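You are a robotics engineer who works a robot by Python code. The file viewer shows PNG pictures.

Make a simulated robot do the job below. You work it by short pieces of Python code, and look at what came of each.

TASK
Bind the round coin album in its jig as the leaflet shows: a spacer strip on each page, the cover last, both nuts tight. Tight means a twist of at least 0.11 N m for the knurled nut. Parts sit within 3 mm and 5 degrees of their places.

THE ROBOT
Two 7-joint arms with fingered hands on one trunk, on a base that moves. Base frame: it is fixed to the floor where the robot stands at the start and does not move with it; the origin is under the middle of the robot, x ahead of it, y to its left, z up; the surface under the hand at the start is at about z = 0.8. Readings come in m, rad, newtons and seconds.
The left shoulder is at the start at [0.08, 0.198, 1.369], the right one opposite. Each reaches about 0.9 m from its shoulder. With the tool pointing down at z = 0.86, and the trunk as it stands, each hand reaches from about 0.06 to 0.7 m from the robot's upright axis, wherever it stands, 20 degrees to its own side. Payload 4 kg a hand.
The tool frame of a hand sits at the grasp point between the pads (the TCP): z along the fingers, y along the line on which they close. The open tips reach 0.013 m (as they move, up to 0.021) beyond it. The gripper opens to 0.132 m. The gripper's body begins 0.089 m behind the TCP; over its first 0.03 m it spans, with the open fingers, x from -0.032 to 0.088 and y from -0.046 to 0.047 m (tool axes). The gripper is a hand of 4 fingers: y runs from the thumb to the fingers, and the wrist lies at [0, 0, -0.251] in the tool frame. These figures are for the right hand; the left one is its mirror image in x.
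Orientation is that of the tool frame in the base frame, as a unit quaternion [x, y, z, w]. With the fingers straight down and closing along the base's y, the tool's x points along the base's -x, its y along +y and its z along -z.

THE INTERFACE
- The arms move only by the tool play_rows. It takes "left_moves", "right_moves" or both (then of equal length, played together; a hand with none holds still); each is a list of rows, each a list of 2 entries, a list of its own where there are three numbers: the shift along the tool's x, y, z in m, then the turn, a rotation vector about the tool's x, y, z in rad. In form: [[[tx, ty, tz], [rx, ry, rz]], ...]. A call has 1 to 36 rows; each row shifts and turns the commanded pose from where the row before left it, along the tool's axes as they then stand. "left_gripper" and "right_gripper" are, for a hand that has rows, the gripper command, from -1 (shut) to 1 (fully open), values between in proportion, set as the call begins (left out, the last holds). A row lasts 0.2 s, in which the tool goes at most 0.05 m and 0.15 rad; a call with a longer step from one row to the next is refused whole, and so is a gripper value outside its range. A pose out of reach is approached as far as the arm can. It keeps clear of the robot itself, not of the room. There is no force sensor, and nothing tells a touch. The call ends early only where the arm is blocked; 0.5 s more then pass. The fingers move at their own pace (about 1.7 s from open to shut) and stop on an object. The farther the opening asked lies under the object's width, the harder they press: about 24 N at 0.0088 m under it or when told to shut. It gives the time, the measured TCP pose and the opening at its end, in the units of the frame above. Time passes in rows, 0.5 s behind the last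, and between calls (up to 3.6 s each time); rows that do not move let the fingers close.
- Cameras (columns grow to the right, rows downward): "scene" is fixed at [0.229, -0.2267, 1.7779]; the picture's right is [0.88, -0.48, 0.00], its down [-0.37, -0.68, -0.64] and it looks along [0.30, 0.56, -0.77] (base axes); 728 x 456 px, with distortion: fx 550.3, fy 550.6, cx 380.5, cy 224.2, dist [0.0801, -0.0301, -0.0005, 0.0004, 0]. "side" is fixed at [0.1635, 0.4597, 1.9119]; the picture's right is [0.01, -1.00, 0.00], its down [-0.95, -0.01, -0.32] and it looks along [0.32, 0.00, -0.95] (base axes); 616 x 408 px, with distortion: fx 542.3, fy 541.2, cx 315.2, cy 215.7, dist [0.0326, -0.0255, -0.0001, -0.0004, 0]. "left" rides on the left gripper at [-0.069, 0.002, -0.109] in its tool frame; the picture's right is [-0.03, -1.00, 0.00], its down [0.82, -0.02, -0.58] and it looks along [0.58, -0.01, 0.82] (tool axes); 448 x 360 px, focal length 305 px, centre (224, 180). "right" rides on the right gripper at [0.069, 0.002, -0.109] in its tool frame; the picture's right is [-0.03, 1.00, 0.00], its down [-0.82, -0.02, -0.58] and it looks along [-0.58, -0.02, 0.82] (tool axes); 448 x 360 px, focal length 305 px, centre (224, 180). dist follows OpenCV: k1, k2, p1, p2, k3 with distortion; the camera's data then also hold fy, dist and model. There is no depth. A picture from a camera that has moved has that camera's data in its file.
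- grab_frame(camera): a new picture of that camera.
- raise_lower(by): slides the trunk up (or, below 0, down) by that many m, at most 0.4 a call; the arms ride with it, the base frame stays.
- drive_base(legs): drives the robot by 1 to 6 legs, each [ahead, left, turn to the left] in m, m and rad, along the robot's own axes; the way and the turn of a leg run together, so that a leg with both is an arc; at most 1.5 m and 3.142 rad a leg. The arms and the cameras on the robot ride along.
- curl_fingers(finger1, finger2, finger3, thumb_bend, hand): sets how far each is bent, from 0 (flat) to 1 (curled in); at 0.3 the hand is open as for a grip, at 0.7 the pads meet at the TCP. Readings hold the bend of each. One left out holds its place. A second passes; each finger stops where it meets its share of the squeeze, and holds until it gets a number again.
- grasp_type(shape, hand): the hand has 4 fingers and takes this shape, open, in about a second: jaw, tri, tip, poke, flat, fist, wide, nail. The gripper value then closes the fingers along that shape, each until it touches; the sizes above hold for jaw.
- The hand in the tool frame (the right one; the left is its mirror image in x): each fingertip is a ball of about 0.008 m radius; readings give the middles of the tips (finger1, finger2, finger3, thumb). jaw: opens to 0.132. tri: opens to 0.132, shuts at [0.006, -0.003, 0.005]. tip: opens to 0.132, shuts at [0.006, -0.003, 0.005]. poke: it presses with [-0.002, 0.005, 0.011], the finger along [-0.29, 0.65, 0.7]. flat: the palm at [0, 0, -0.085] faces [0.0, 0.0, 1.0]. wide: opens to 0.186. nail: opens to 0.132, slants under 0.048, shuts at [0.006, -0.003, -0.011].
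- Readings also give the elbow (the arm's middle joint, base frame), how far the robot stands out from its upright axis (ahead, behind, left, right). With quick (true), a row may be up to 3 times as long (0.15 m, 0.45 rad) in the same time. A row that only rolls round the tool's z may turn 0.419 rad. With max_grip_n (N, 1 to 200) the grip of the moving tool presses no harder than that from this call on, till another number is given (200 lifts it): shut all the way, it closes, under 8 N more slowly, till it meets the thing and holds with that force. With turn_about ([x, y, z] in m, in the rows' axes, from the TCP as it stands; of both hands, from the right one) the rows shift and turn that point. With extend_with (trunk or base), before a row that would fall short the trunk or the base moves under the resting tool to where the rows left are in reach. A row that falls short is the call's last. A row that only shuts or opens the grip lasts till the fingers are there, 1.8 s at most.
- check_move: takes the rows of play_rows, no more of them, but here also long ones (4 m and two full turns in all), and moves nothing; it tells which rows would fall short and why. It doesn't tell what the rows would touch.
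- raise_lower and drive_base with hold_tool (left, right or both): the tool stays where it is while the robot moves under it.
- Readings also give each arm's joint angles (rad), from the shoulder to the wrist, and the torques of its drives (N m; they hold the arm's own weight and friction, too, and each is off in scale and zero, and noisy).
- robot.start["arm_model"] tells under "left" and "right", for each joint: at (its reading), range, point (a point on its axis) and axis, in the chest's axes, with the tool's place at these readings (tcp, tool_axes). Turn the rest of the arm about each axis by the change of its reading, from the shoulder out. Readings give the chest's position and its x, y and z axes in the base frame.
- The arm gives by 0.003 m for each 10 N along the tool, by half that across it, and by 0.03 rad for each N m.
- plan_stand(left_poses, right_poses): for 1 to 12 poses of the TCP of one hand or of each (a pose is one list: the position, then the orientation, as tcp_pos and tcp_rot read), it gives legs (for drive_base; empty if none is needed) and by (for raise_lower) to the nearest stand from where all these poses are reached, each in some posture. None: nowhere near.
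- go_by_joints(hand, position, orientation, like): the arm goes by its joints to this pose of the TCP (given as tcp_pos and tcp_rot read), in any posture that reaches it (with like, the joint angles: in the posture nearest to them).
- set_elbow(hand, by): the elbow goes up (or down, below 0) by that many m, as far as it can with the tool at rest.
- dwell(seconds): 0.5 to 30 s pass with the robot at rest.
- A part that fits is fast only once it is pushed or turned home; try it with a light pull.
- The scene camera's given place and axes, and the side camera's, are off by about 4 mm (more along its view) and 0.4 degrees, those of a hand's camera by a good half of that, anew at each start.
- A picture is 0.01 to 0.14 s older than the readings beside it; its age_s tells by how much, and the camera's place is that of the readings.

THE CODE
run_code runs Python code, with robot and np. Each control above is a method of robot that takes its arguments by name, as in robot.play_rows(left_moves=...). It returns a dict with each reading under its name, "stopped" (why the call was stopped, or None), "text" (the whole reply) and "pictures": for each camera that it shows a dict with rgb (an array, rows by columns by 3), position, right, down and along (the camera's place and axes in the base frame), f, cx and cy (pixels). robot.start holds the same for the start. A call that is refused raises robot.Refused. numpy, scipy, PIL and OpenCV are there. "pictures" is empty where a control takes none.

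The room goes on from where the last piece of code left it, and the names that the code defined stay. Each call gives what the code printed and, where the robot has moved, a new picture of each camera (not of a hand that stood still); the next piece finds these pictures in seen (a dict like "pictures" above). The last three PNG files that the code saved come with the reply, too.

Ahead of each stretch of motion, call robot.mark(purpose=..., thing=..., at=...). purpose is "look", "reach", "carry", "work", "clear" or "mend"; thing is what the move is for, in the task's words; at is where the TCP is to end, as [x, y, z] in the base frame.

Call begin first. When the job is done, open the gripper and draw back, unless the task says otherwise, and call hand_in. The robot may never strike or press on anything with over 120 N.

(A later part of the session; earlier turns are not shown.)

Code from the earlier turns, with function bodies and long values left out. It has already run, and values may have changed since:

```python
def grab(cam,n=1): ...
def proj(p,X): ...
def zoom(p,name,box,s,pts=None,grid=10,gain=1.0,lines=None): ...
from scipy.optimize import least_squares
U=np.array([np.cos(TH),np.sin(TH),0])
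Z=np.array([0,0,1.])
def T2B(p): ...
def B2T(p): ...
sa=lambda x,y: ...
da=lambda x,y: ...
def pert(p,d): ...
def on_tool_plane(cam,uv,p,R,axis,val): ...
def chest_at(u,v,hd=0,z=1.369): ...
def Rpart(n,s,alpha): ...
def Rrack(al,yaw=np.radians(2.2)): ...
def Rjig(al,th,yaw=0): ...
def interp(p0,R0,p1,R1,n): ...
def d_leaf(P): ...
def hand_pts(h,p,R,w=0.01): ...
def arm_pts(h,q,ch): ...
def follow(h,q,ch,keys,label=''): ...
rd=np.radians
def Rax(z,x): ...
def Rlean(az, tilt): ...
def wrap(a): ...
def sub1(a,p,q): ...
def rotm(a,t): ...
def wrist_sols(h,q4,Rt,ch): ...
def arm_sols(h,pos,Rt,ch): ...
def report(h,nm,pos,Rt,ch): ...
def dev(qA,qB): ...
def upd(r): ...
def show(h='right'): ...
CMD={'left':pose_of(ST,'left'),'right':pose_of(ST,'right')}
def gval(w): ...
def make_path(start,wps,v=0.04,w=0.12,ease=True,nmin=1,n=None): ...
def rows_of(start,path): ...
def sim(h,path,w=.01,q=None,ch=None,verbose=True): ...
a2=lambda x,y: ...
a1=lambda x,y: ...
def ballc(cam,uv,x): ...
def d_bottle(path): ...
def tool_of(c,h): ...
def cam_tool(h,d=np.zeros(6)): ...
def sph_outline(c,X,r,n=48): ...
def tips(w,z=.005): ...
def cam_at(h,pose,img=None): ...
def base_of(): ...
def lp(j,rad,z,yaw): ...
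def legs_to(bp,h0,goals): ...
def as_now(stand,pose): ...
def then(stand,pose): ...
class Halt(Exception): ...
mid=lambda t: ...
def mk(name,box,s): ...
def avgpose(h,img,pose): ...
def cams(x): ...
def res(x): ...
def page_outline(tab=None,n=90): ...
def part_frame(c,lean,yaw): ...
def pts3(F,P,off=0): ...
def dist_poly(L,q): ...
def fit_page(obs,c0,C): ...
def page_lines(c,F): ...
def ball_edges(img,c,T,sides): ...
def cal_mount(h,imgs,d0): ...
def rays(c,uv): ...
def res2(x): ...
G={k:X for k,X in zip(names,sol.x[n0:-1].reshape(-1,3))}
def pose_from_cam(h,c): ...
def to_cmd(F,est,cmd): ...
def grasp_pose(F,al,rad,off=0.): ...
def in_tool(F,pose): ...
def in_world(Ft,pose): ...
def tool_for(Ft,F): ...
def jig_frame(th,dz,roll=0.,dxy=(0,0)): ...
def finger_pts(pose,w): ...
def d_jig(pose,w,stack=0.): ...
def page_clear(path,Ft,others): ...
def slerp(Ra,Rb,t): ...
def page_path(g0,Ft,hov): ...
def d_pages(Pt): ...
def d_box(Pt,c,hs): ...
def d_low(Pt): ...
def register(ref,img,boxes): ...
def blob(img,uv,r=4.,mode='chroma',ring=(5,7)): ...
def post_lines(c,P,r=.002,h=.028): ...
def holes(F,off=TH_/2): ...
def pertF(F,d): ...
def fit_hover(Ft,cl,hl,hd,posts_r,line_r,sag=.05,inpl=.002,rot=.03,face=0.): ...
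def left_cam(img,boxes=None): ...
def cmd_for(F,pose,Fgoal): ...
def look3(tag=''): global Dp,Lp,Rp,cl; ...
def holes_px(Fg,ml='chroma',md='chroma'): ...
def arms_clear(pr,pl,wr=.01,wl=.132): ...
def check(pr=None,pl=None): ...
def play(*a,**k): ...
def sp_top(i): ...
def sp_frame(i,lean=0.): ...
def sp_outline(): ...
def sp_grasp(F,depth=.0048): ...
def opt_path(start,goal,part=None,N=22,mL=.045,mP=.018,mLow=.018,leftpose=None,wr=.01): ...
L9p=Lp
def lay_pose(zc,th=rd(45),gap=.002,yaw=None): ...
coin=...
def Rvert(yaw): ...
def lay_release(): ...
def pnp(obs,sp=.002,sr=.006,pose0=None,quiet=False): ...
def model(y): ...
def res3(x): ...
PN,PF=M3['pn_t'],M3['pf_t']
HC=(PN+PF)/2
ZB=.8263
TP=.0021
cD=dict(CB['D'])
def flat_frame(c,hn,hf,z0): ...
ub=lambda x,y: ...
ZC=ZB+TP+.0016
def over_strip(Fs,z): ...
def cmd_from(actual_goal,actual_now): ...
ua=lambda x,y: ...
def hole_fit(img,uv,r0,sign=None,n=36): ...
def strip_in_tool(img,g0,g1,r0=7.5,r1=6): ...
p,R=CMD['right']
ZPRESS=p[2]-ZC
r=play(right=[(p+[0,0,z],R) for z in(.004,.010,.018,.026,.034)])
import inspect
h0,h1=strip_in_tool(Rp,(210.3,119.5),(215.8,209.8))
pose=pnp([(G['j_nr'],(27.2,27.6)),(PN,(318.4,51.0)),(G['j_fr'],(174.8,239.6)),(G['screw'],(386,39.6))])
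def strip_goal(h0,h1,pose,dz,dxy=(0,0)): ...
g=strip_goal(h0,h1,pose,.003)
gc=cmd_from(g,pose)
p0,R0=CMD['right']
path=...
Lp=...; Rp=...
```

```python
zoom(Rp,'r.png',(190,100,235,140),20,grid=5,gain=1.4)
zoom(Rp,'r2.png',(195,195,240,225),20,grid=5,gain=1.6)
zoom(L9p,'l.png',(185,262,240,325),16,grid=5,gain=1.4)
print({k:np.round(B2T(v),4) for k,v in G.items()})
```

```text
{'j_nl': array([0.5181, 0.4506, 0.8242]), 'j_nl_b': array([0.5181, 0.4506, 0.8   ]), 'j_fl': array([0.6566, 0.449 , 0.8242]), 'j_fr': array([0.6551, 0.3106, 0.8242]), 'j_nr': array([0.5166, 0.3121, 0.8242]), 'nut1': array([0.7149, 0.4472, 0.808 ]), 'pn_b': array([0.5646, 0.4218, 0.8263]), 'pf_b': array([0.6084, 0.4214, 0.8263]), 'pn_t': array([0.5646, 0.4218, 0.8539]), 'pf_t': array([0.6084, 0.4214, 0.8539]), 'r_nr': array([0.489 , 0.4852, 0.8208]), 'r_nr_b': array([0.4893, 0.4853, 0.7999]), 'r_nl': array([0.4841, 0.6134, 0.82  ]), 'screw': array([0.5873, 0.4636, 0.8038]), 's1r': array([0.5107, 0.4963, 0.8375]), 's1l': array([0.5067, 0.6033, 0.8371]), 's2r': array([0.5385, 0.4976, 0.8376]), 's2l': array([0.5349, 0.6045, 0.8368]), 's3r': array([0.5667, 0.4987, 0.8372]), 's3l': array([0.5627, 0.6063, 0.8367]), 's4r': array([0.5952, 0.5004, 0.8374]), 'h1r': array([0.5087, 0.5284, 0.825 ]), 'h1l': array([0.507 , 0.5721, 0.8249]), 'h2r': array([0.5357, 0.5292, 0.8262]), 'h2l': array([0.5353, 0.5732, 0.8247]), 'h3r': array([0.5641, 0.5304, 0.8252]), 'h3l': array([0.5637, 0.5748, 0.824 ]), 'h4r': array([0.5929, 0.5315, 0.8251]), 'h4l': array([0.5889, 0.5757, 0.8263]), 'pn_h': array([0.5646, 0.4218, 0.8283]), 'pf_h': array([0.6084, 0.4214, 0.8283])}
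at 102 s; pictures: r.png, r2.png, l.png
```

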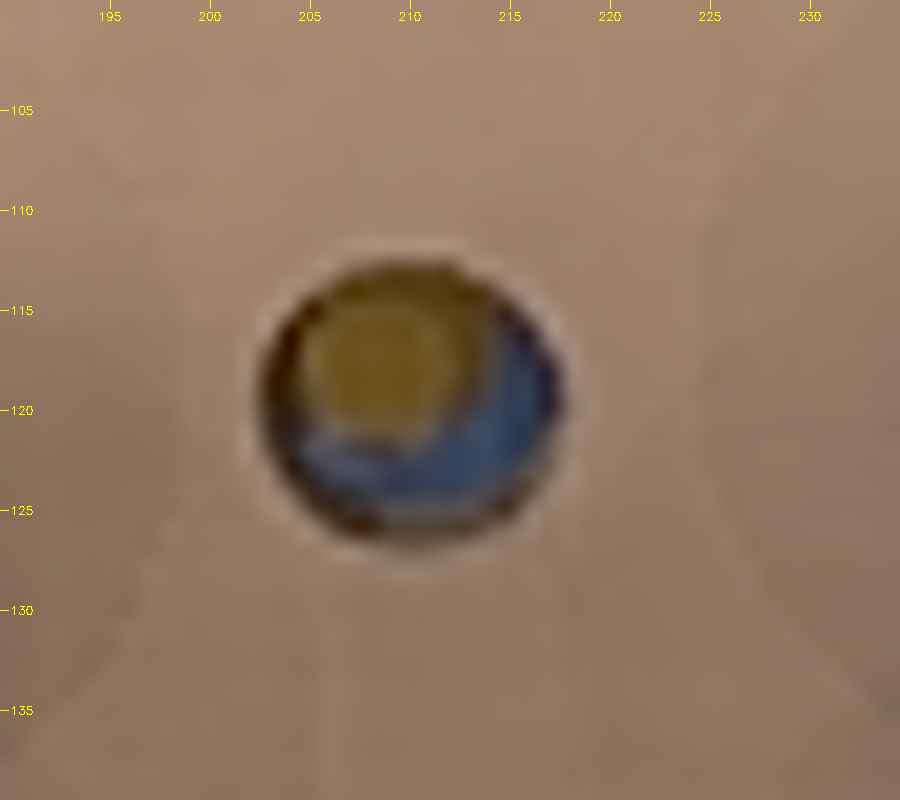

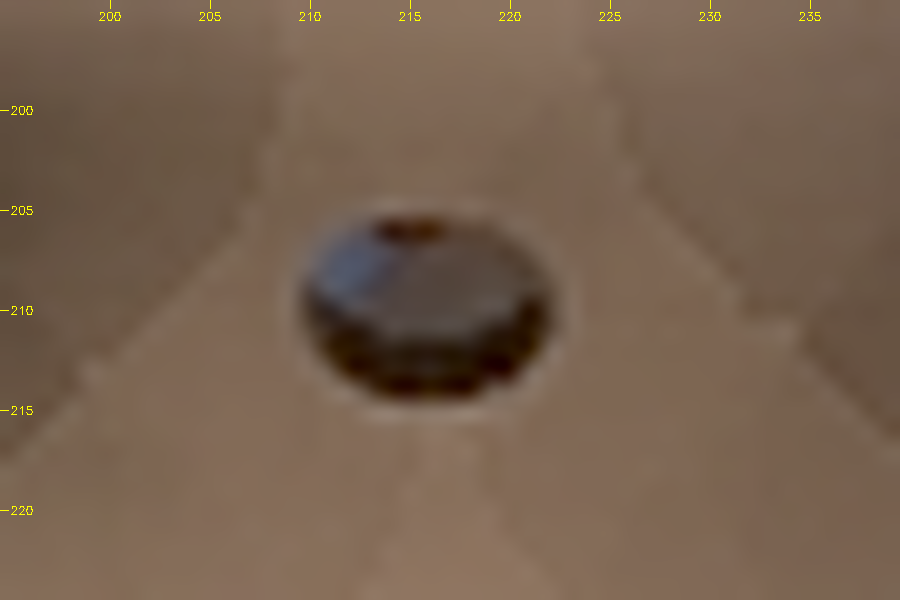

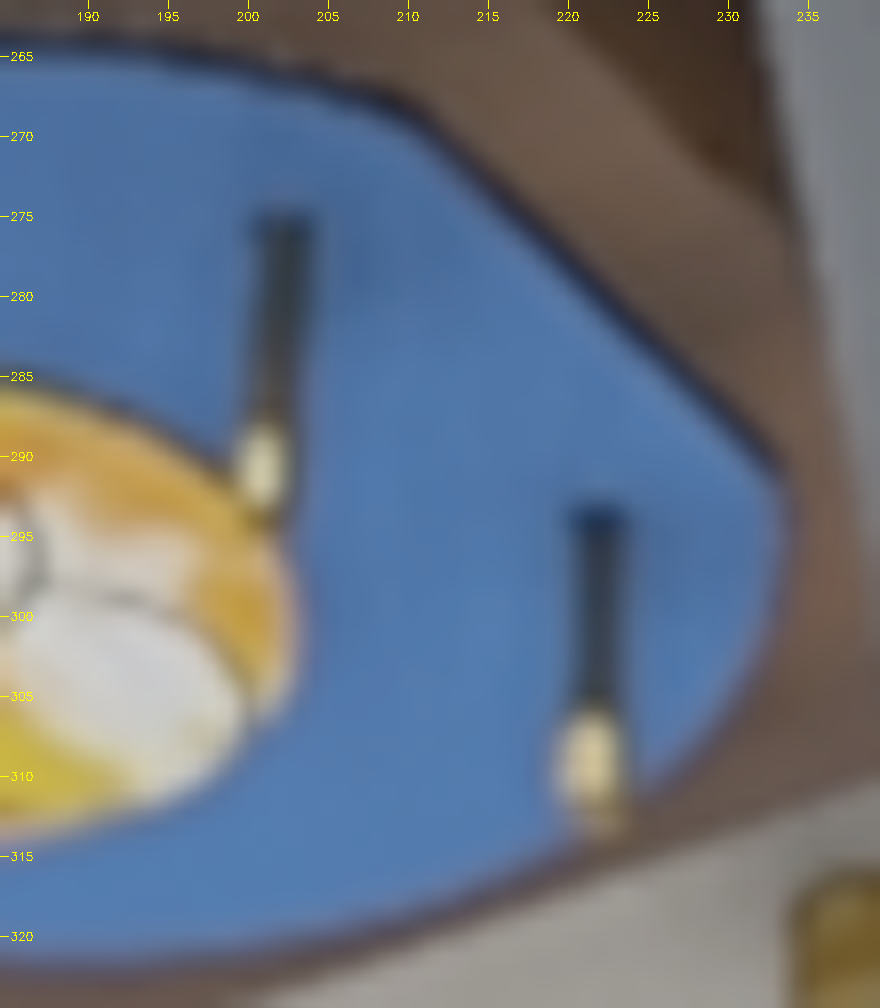

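```python
def pnp_left(obs):
    X=np.array([o[0] for o in obs]); uv=np.array([o[1] for o in obs]); w=np.array([o[2] for o in obs])[:,None]
    s=least_squares(lambda d:np.r_[((proj(cam_at('left',pertF(CMD['left'],d)),X)-uv)/w).ravel(),d[:3]/.004,d[3:]/.01],np.zeros(6),x_scale=.002)
    print('left pnp',np.round(B2T(s.x[:3])*1e3,1),np.round(s.x[3:]*1e3),np.round(s.fun[:-6].reshape(-1,2)*w,1).tolist()); return cam_at('left',pertF(CMD['left'],s.x))
cL0=pnp_left([(G['j_nl'],(200.5,242.5),.8),(G['j_fl'],(258,303),.8),(G['j_fr'],(177.5,332),.8),(G['j_nr'],(110,283),.8),(G['j_nl_b'],(200.8,227),.8),(G['pn_h'],(202.3,275.8),.3),(G['pf_h'],(221.9,294.1),.3),(PN,(201,293.6),.4),(PF,(222,312.2),.4)])
LB2=[(100,222,200,262),(190,215,232,255),(95,262,135,300),(228,246,256,268)]
print(register(L9p,Lp,LB2))
print(blob(Lp,(200.8,298),r=3,mode='dark',ring=(4,6)),blob(Lp,(222.3,316.3),r=3,mode='dark',ring=(3.5,5)))
h0,h1=strip_in_tool(Rp,(210.3,119.5),(215.8,209.8))
def fit_strip(h0,h1,obs_r,hl,cl,extra=[]):
    def r_(d):
        pose=pertF(CMD['right'],d); c=cam_at('right',pose); e=[d[:3]/.002,d[3:]/.007]
        for P,uv,w in obs_r: e.append((proj(c,P)[0]-uv)/w)
        for h,uv in zip((h0,h1),hl):
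            if uv is not None: e.append((proj(cl,pose[0]+pose[1]@h)[0]-uv)/.4)
        return np.concatenate(e)
    s=least_squares(r_,np.zeros(6),x_scale=.002); pose=pertF(CMD['right'],s.x)
    print('d',np.round(B2T(s.x[:3])*1e3,1),np.round(B2T(s.x[3:])*1e3),'res',np.round(s.fun[6:],1))
    print('top of holes - tips mm',np.round(B2T(pose[0]+pose[1]@h0-PN)*1e3,2),np.round(B2T(pose[0]+pose[1]@h1-PF)*1e3,2)); return pose
pose=fit_strip(h0,h1,[(PN,(208.4,117.9),.3),(PF+.002*U-.0006*Z,(215,206.8),.5)],[(200.8,298.0),(222.3,316.3)],cL0)
c=cam_at('right',pose)
zoom(Rp,'r.png',(0,0,448,360),2.5,grid=50,pts=[proj(c,G[k])[0] for k in('j_fl','j_fr','screw','nut1','r_nr')],lines=[proj(c,[G['j_nl'],G['j_fl'],G['j_fr']]),coin(ZC).tolist() and proj(c,coin(ZC))])
```

```text
left pnp [1.1 0.8 3.2] [ 2.  3. -6.] [[-0.8, -0.6], [0.5, -0.4], [-0.7, -0.1], [0.3, -0.1], [0.2, -0.1], [0.2, -0.1], [-0.1, -0.2], [0.3, 0.6], [-0.3, 0.2]]
[[ 0.1623 -0.2311  0.1913]
 [-0.0498  0.0366  0.4088]
 [-0.0053 -0.2561  0.2051]
 [ 4.3078 -0.3306  1.2023]]
(array([200.8641, 298.9231]), 2.078572737713988) (array([222.4788, 316.3729]), 4.369932098692465)
holes px [210.03 119.74   7.56   7.17] [215.9  209.94   6.32   4.61] in tool [ 0.0218 -0.0018 -0.0052] [-0.022  -0.0012 -0.0052]
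d [ 1.1  1.1 -0.1] [-1.  2. -1.] res [ 0.  -0.3 -0.8 -0.3 -0.3 -0.6 -2.  -0.3]
top of holes - tips mm [-1.87  0.97  6.08] [-1.8   0.98  6.23]
at 102 s; pictures: r.png
```

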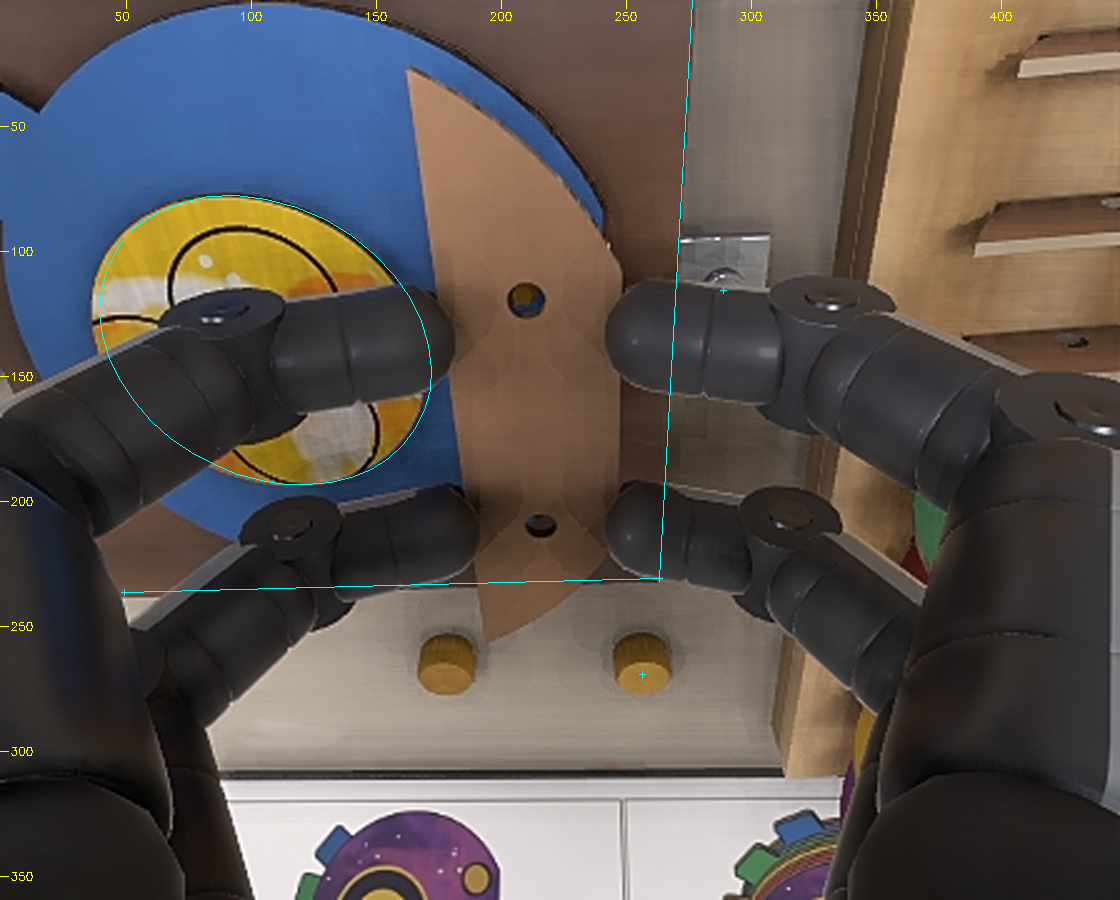

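```python
g=strip_goal(h0,h1,pose,.0013); gc=cmd_from(g,pose); print(B2T(gc[0]-CMD['right'][0]))
path=make_path(CMD['right'],[gc],n=2)
play(right=path); show()
Rp=grab('right',8); Lp=grab('left',12)
zoom(Rp,'r.png',(190,100,235,140),20,grid=5,gain=1.4)
zoom(Rp,'r2.png',(195,195,240,225),20,grid=5,gain=1.6)
zoom(Lp,'l.png',(185,262,240,325),16,grid=5,gain=1.6)
```

```text
[ 0.0018 -0.001  -0.0028]
right n 2 err mm [0.1 0.6 1.7] mrad [ 4. -2. -3.] w 0.0209 q [-0.363, 0.131, 0.668, 0.885, 0.693, -2.053, -0.154] t 102.7
right t 102.7 tcp [0.5854 0.4226 0.8539] z [ 0.008  0.011 -1.   ] x [-1.     0.024 -0.007] w 0.0209 q [-0.363, 0.131, 0.668, 0.885, 0.693, -2.053, -0.154]
at 103 s; pictures: scene, right, side, r.png, r2.png, l.png
```

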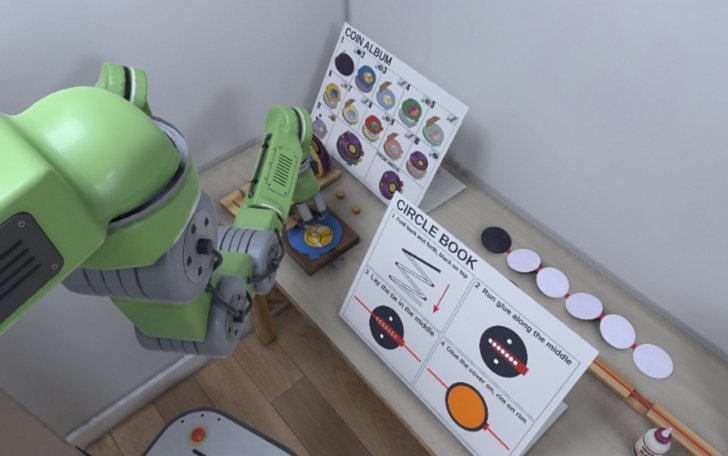

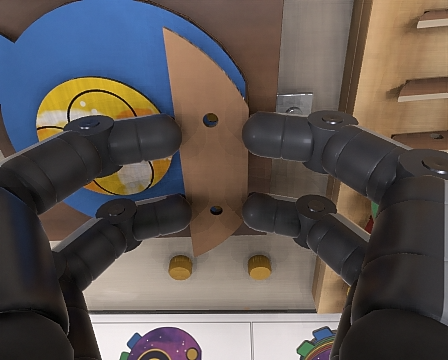

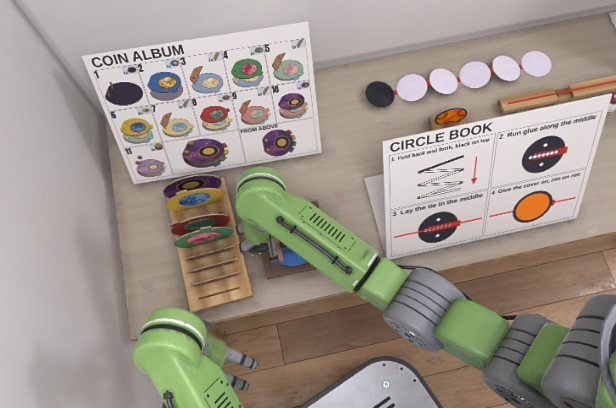

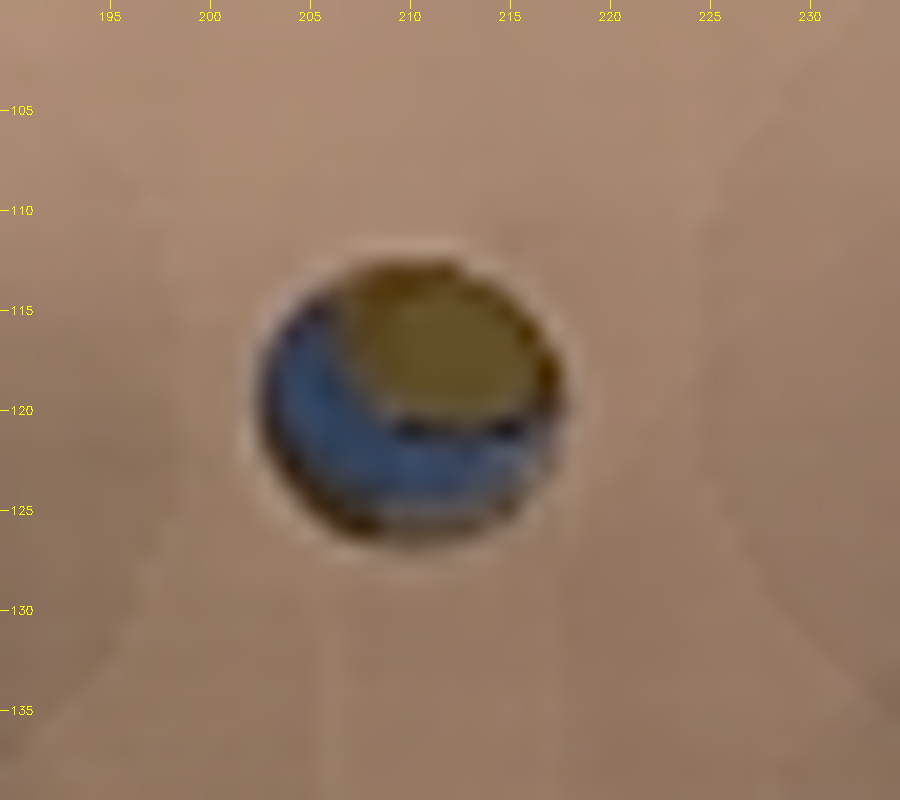

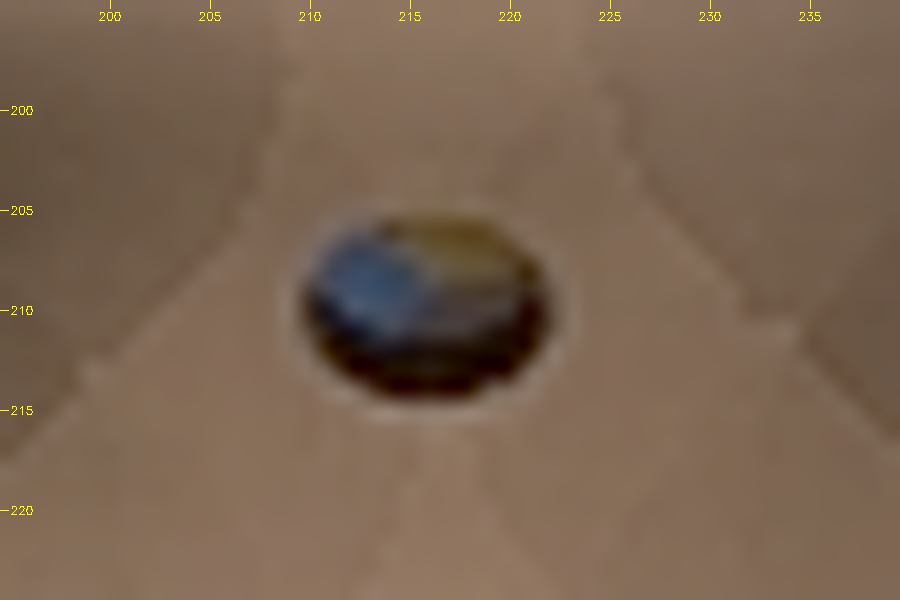

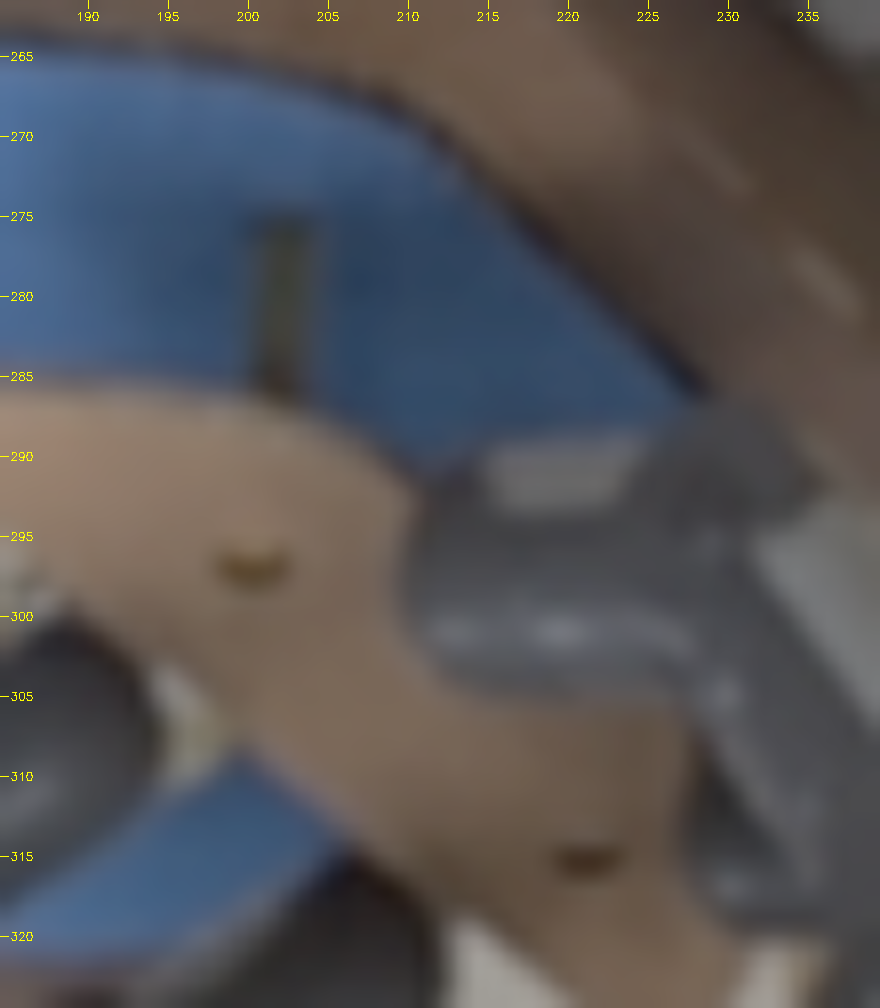

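```python
pose=fit_strip(h0,h1,[(PN,(212.3,117.2),.3),(PF+.002*U-.0006*Z,(217.7,208.7),.5)],[(200.3,296.6),(221.2,314.9)],cL0)
pose2=fit_strip(h0,h1,[(PN,(212.3,117.2),.3),(PF+.002*U-.0006*Z,(217.7,208.7),.3)],[None,None],cL0)
```

```text
d [ 0.7  0.4 -0.4] [0. 3. 1.] res [ 0.   0.2  0.  -0.6  0.2 -0.2 -0.3 -0.3]
top of holes - tips mm [-0.37 -0.74  3.03] [-0.3  -0.65  3.13]
d [ 1.   0.4 -0.9] [0. 1. 1.] res [-0.   0.1  0.1 -0.1]
top of holes - tips mm [-0.14 -0.76  2.49] [-0.07 -0.67  2.66]
at 103 s; pictures: none, as the robot has not moved
```

```python
p,R=CMD['right']; p1=p+T2B([.0002,.0007,0])
play(right=[(p1,R),(p1-[0,0,.0015],R),(p1-[0,0,.003],R),(p1-[0,0,.0045],R)]); show()
Rp=grab('right',8); Lp=grab('left',8)
zoom(Rp,'r.png',(160,90,270,230),7,grid=10,gain=1.4)
zoom(Lp,'l.png',(185,262,240,325),12,grid=5,gain=1.6)
```

```text
right n 4 err mm [-0.1  2.5 -1.3] mrad [ 4. -2. -3.] w 0.0207 q [-0.363, 0.141, 0.653, 0.876, 0.682, -2.032, -0.162] t 103.8
right t 103.8 tcp [0.5855 0.4252 0.8464] z [ 0.008  0.011 -1.   ] x [-1.     0.024 -0.007] w 0.0207 q [-0.363, 0.141, 0.653, 0.876, 0.682, -2.032, -0.162]
at 104 s; pictures: scene, right, side, r.png, l.png
```

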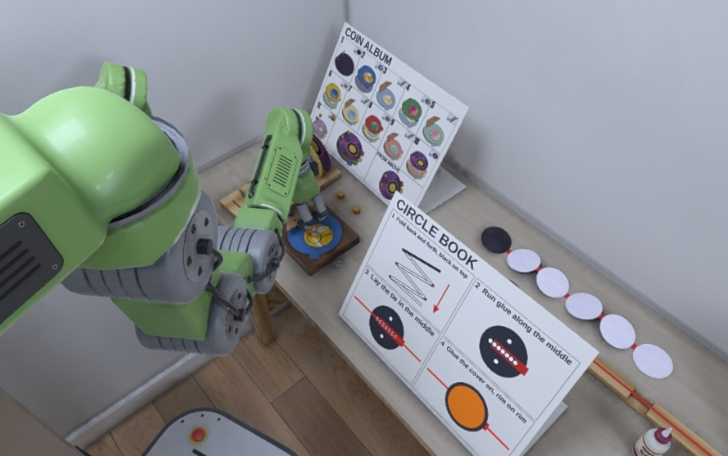

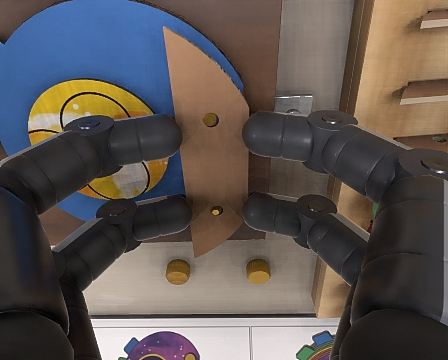

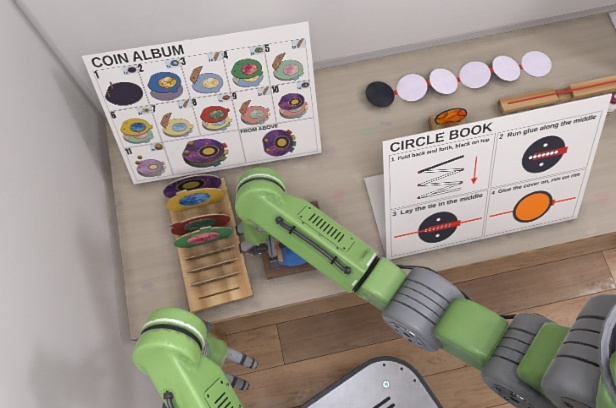

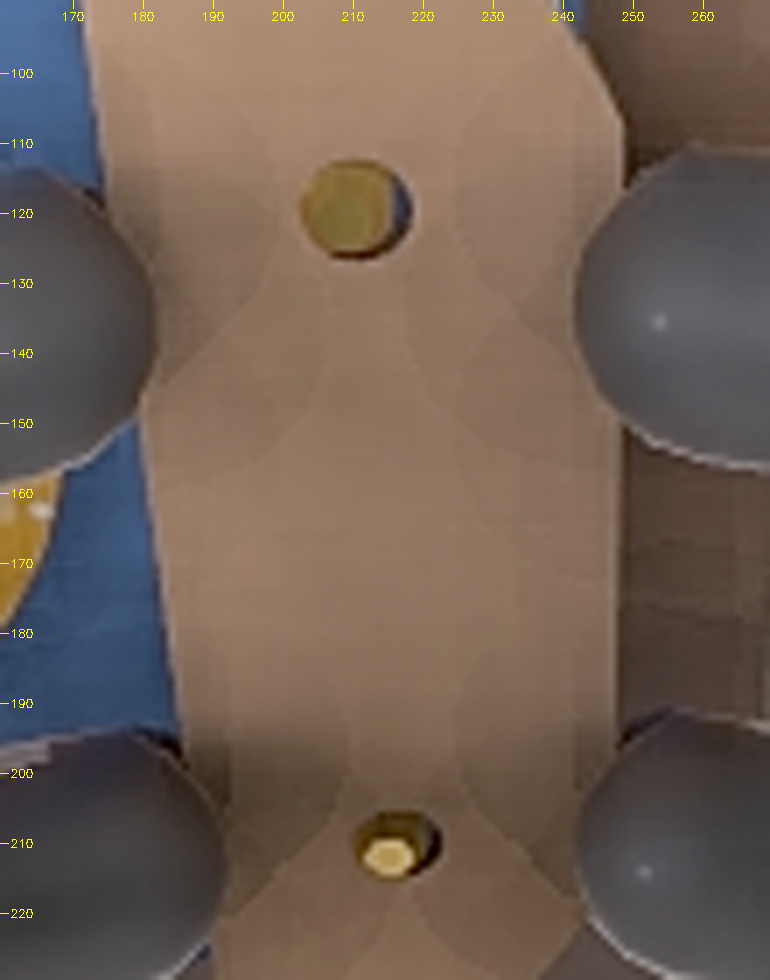

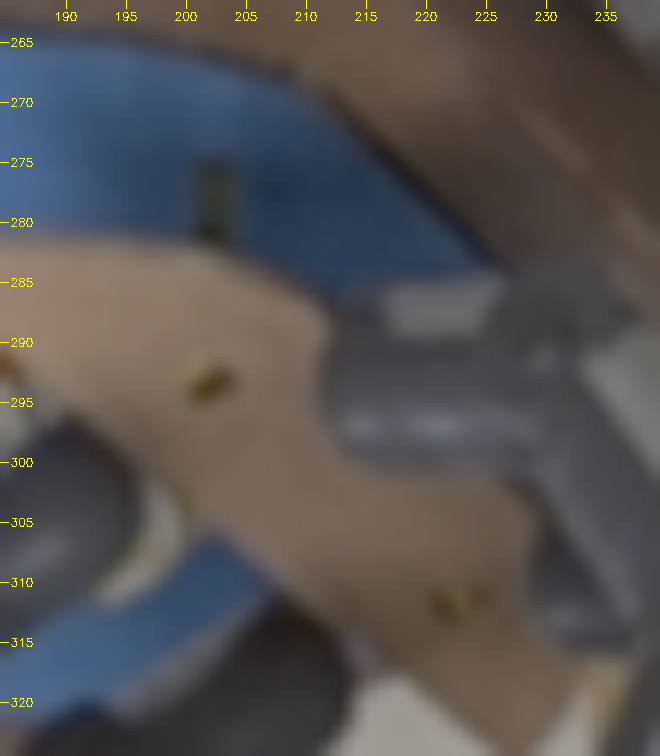

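```python
p,R=CMD['right']; p1=p-T2B([0,.0003,0])
dn=[(p1-[0,0,d],R) for d in(.003,.008,.013,.017,.0195,.0205)]
play(right=dn); show()
Rp=grab('right',4); Lp=grab('left',8)
zoom(Rp,'r.png',(100,0,340,270),3.5,grid=20,gain=1.3)
zoom(Lp,'l.png',(160,245,250,325),10,grid=5,gain=1.6)
```

```text
right n 6 err mm [ 1.  -0.3  0.2] mrad [ 4. -2. -3.] w 0.0207 q [-0.363, 0.164, 0.595, 0.853, 0.639, -1.951, -0.206] t 105.3
right t 105.3 tcp [0.5865 0.4221 0.8274] z [ 0.008  0.011 -1.   ] x [-1.     0.024 -0.007] w 0.0207 q [-0.363, 0.164, 0.595, 0.853, 0.639, -1.951, -0.206]
at 105 s; pictures: scene, right, side, r.png, l.png
```

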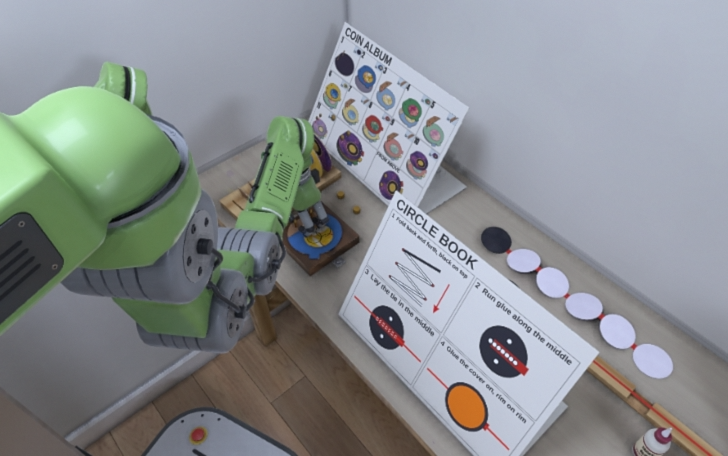

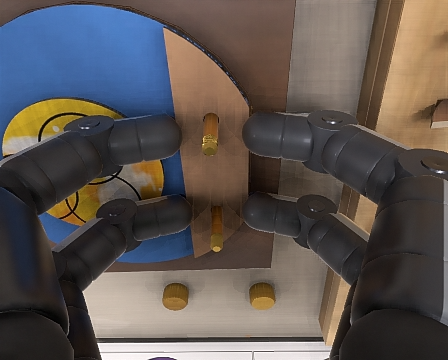

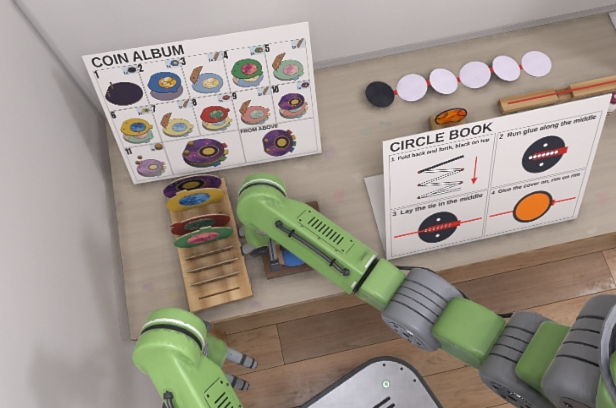

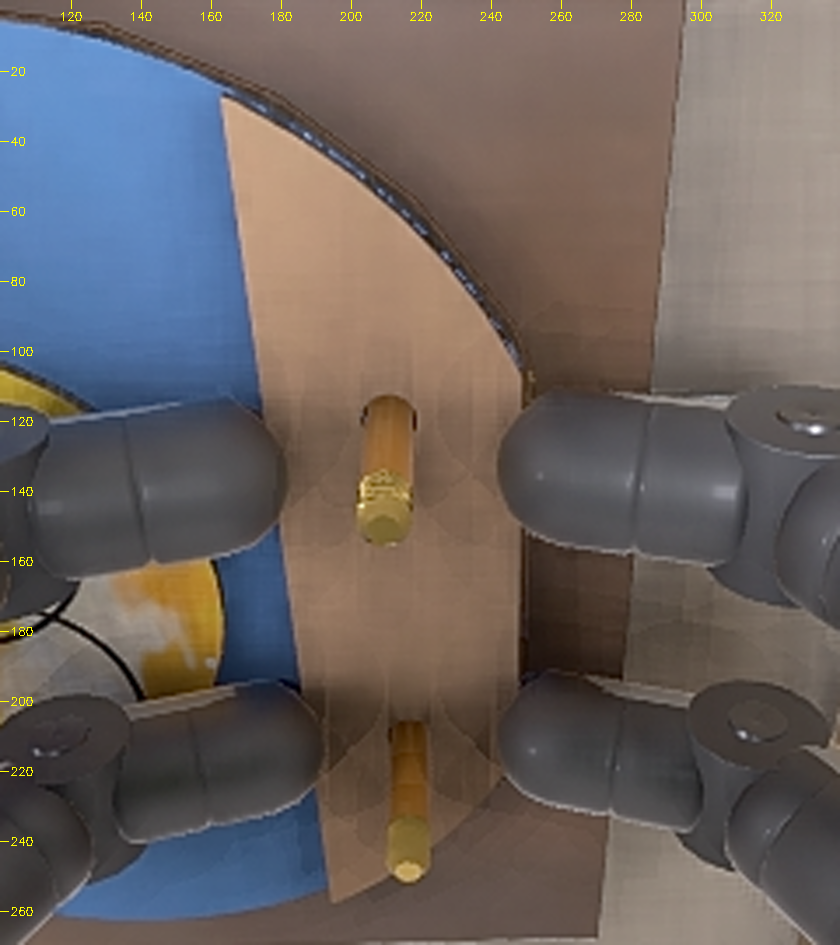

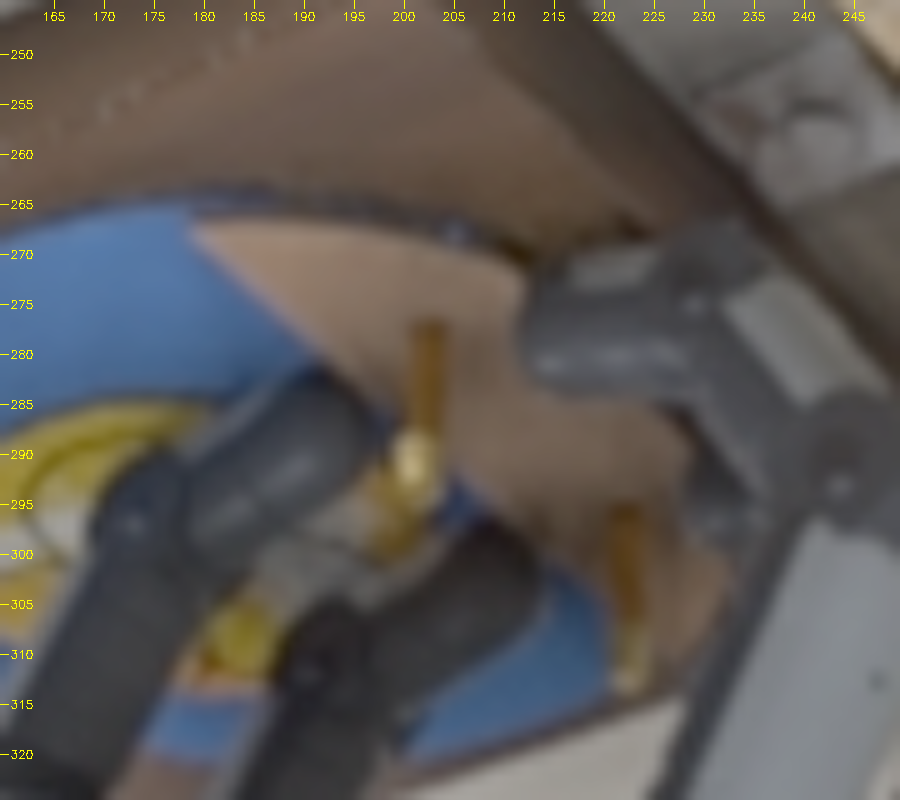

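```python
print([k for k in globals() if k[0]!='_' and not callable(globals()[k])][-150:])
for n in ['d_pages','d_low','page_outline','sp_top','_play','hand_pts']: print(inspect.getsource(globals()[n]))
Lp=grab('left',12); Dp=grab('side',10); Sp=grab('scene',6)
Fg=part_frame([.616,.553,.866],rd(3),rd(2.5))
zoom(Lp,'l.png',(260,200,420,360),6,grid=20,lines=page_lines(cL0,Fg))
zoom(Dp,'d.png',(155,165,245,265),10,lines=page_lines(cD,Fg))
```

```text
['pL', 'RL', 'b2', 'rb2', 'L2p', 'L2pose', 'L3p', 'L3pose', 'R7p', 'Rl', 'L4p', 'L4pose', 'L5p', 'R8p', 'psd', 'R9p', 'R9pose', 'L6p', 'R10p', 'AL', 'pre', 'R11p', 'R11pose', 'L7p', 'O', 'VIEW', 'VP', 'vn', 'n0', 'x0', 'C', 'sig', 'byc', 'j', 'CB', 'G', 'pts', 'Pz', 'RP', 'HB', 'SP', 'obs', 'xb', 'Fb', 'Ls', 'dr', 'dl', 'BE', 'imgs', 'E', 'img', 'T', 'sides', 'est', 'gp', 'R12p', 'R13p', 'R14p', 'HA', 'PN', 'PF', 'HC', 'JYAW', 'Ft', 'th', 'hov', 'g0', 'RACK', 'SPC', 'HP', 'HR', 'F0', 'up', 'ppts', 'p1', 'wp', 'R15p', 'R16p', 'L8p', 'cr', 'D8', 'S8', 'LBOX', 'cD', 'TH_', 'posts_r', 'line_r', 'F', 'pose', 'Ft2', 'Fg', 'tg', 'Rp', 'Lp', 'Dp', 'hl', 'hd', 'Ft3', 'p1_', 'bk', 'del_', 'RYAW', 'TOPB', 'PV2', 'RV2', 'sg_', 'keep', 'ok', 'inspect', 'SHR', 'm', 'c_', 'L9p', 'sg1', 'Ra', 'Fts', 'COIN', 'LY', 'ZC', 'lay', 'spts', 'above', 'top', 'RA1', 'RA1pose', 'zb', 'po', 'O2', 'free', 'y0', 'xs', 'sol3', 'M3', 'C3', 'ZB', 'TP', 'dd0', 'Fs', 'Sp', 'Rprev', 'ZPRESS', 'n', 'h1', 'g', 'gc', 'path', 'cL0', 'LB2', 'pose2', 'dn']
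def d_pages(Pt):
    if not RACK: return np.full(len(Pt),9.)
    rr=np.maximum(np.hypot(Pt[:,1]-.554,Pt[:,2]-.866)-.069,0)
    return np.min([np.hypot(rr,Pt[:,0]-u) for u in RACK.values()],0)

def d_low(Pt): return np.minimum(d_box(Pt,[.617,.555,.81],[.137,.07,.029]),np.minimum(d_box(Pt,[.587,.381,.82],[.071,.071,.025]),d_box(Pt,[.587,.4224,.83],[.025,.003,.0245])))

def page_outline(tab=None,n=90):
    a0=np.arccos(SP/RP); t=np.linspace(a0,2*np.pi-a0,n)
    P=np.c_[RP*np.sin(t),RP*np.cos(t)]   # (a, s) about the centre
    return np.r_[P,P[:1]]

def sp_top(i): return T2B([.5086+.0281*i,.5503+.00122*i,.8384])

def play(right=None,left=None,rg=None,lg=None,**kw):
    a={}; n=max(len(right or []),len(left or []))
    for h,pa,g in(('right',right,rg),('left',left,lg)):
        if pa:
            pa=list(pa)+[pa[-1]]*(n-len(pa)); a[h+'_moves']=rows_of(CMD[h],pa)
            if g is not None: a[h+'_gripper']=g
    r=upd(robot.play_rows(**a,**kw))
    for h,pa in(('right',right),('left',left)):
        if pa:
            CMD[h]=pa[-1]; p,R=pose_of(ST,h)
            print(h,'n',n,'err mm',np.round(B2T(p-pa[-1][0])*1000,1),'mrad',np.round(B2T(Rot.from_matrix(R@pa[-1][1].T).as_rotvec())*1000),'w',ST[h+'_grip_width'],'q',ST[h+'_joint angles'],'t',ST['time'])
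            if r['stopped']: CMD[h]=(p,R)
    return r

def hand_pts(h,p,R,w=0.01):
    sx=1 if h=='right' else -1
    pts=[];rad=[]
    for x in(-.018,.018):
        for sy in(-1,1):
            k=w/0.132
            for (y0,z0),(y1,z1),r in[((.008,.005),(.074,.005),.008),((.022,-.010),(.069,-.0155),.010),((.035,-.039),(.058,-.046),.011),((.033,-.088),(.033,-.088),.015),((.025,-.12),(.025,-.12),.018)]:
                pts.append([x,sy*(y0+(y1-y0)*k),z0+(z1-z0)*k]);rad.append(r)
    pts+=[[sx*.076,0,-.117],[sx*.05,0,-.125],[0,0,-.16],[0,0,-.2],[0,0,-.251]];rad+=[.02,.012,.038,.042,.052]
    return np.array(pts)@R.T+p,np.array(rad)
at 105 s; pictures: l.png, d.png
```

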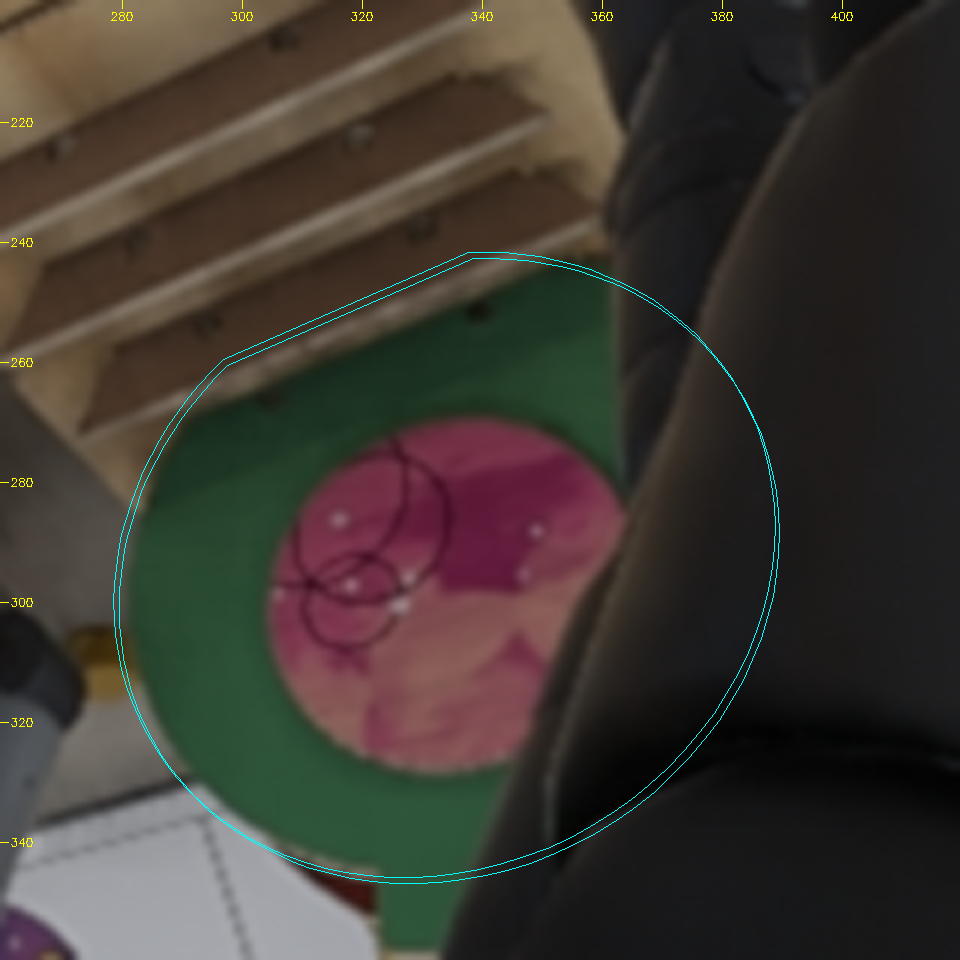

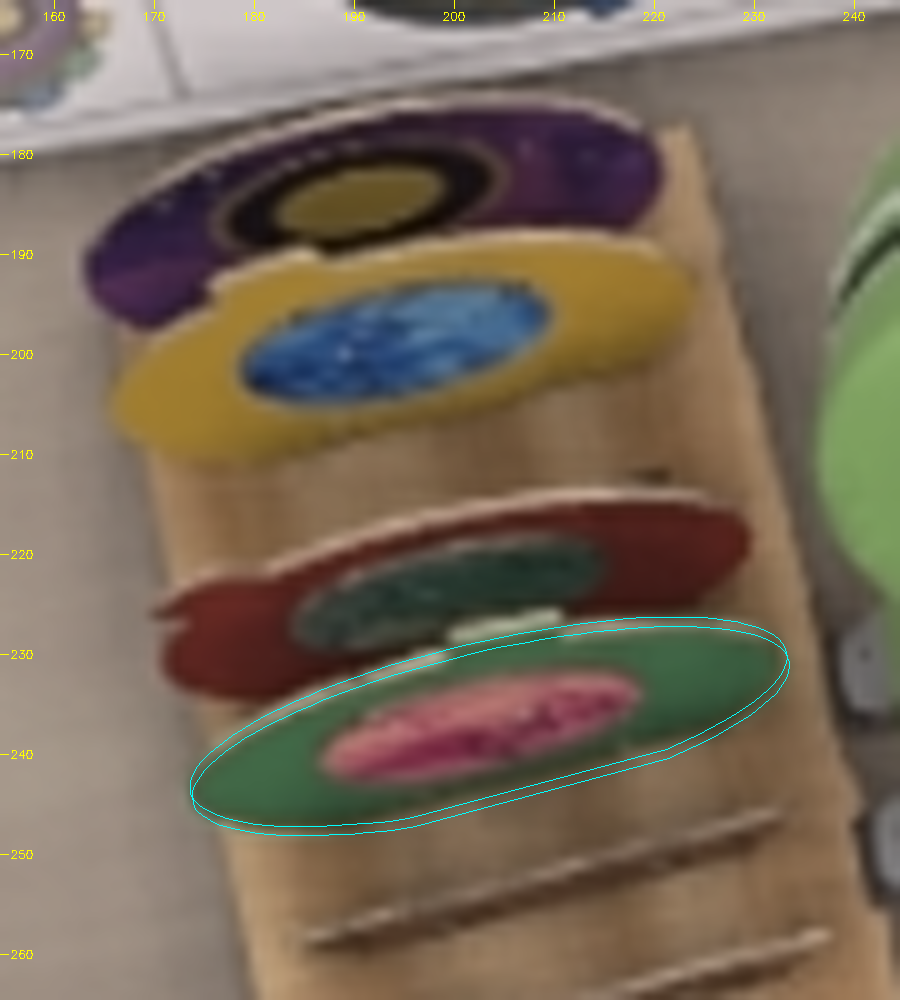

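```python
def open_clear(pose,w=.132):
    H,r=hand_pts('right',*pose,w); Ht=B2T(H)
    return min((d_pages(Ht)-r).min(),(d_low(Ht)-r).min(),(d_leaf(H)-r).min())
def pre_page(Fp,al=rd(40),back=.030):
    g=grasp_pose(Fp,al,.0553); return g[0]-back*g[1][:,2],g[1]
Fg=part_frame([.616,.554,.866],rd(3),rd(2.5)); pre=pre_page(Fg,back=.045)
p,R=CMD['right']; rel=[(p,R)]*3+[(p+[0,0,d],R) for d in(.004,.012,.024,.038)]
path=opt_path(rel[-1],pre,wr=.10,mP=.02,mLow=.02)
path=make_path(rel[-1],path,v=.035,w=.125)
print(len(path),[round(open_clear(q),3) for q in path]); print(np.round([B2T(q[0]) for q in path],3))
check(rel+path); arms_clear(rel+path,[CMD['left']],wr=.132)
```

```text
short [-0.0553  0.      0.     -0.1112 -0.1333] min [0.1   0.003 0.007 0.151 0.158]
16 [np.float64(0.005), np.float64(0.014), np.float64(0.02), np.float64(0.022), np.float64(0.025), np.float64(0.027), np.float64(0.029), np.float64(0.031), np.float64(0.035), np.float64(0.039), np.float64(0.035), np.float64(0.029), np.float64(0.025), np.float64(0.023), np.float64(0.025), np.float64(0.024)]
[[0.585 0.424 0.87 ]
 [0.585 0.428 0.879]
 [0.586 0.432 0.886]
 [0.588 0.437 0.892]
 [0.59  0.442 0.898]
 [0.593 0.448 0.902]
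 [0.596 0.453 0.907]
 [0.599 0.458 0.911]
 [0.601 0.463 0.915]
 [0.604 0.468 0.919]
 [0.606 0.472 0.924]
 [0.608 0.476 0.928]
 [0.61  0.479 0.933]
 [0.612 0.483 0.937]
 [0.614 0.486 0.942]
 [0.615 0.488 0.944]]
every row is in reach
right rows 23 ik err 0.0002 leaflet clr 0.099 q end [-0.16  0.1   0.52  1.24  1.15 -1.79 -2.07] qmin [-0.37  0.02  0.52  0.84  0.64 -2.1  -2.07] qmax [-0.16  0.18  0.72  1.24  1.15 -1.79 -0.13]
arm to arm 0.145 left q [-0.03 -0.89  1.51  1.29  2.2   2.45 -0.28]
at 105 s; pictures: scene, side
```

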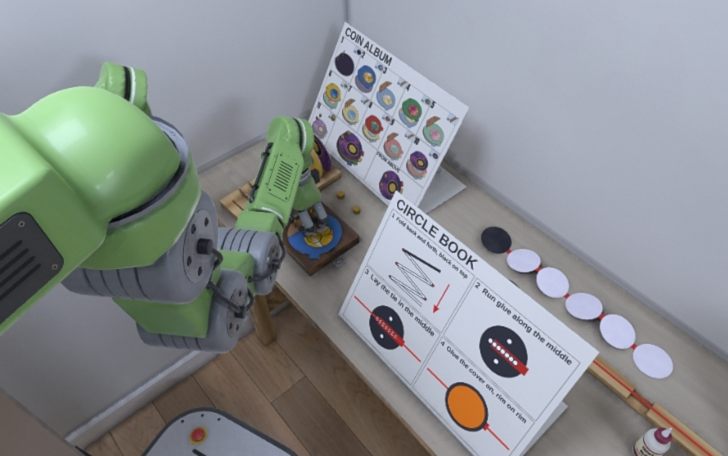

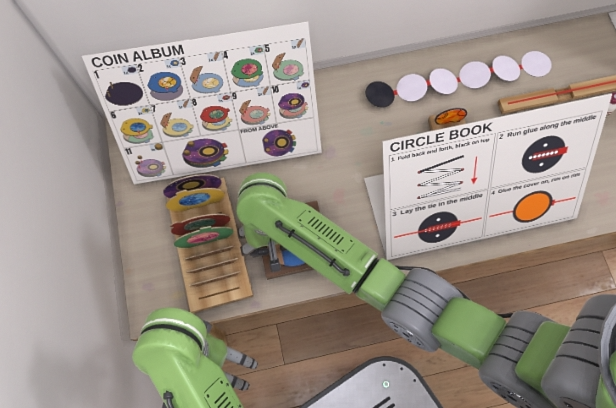

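```python
robot.mark(purpose='clear',thing='spacer strip',at=path[3][0].tolist())
play(right=rel+path[:4],rg=gval(.032),max_grip_n=30)
upd(robot.grasp_type(shape='jaw',hand='right'))
robot.mark(purpose='reach',thing='green page',at=grasp_pose(Fg,rd(40),.0553)[0].tolist())
play(right=path[4:],rg=gval(.008),max_grip_n=30); show()
Rp=grab('right',6); Lp=grab('left',8); Dp=grab('side',8)
c=cam_at('right',CMD['right'])
zoom(Rp,'r.png',(0,0,448,360),2.5,grid=50,lines=page_lines(c,Fg))
zoom(Lp,'l.png',(100,220,280,345),6,grid=10,gain=1.3)
```

```text
right n 11 err mm [1.3 0.3 0.4] mrad [-1. -3. -3.] w 0.0322 q [-0.337, 0.031, 0.74, 1.061, 0.792, -2.073, -0.529] t 108.8
right n 12 err mm [1.  0.5 0.6] mrad [ 6. -1. -2.] w 0.009 q [-0.157, 0.075, 0.56, 1.227, 1.152, -1.78, -2.087] t 112.6
right t 112.6 tcp [0.6158 0.4886 0.9449] z [ 0.014  0.649 -0.761] x [ 0.066 -0.76  -0.647] w 0.009 q [-0.157, 0.075, 0.56, 1.227, 1.152, -1.78, -2.087]
at 113 s; pictures: scene, right, side, r.png, l.png
```

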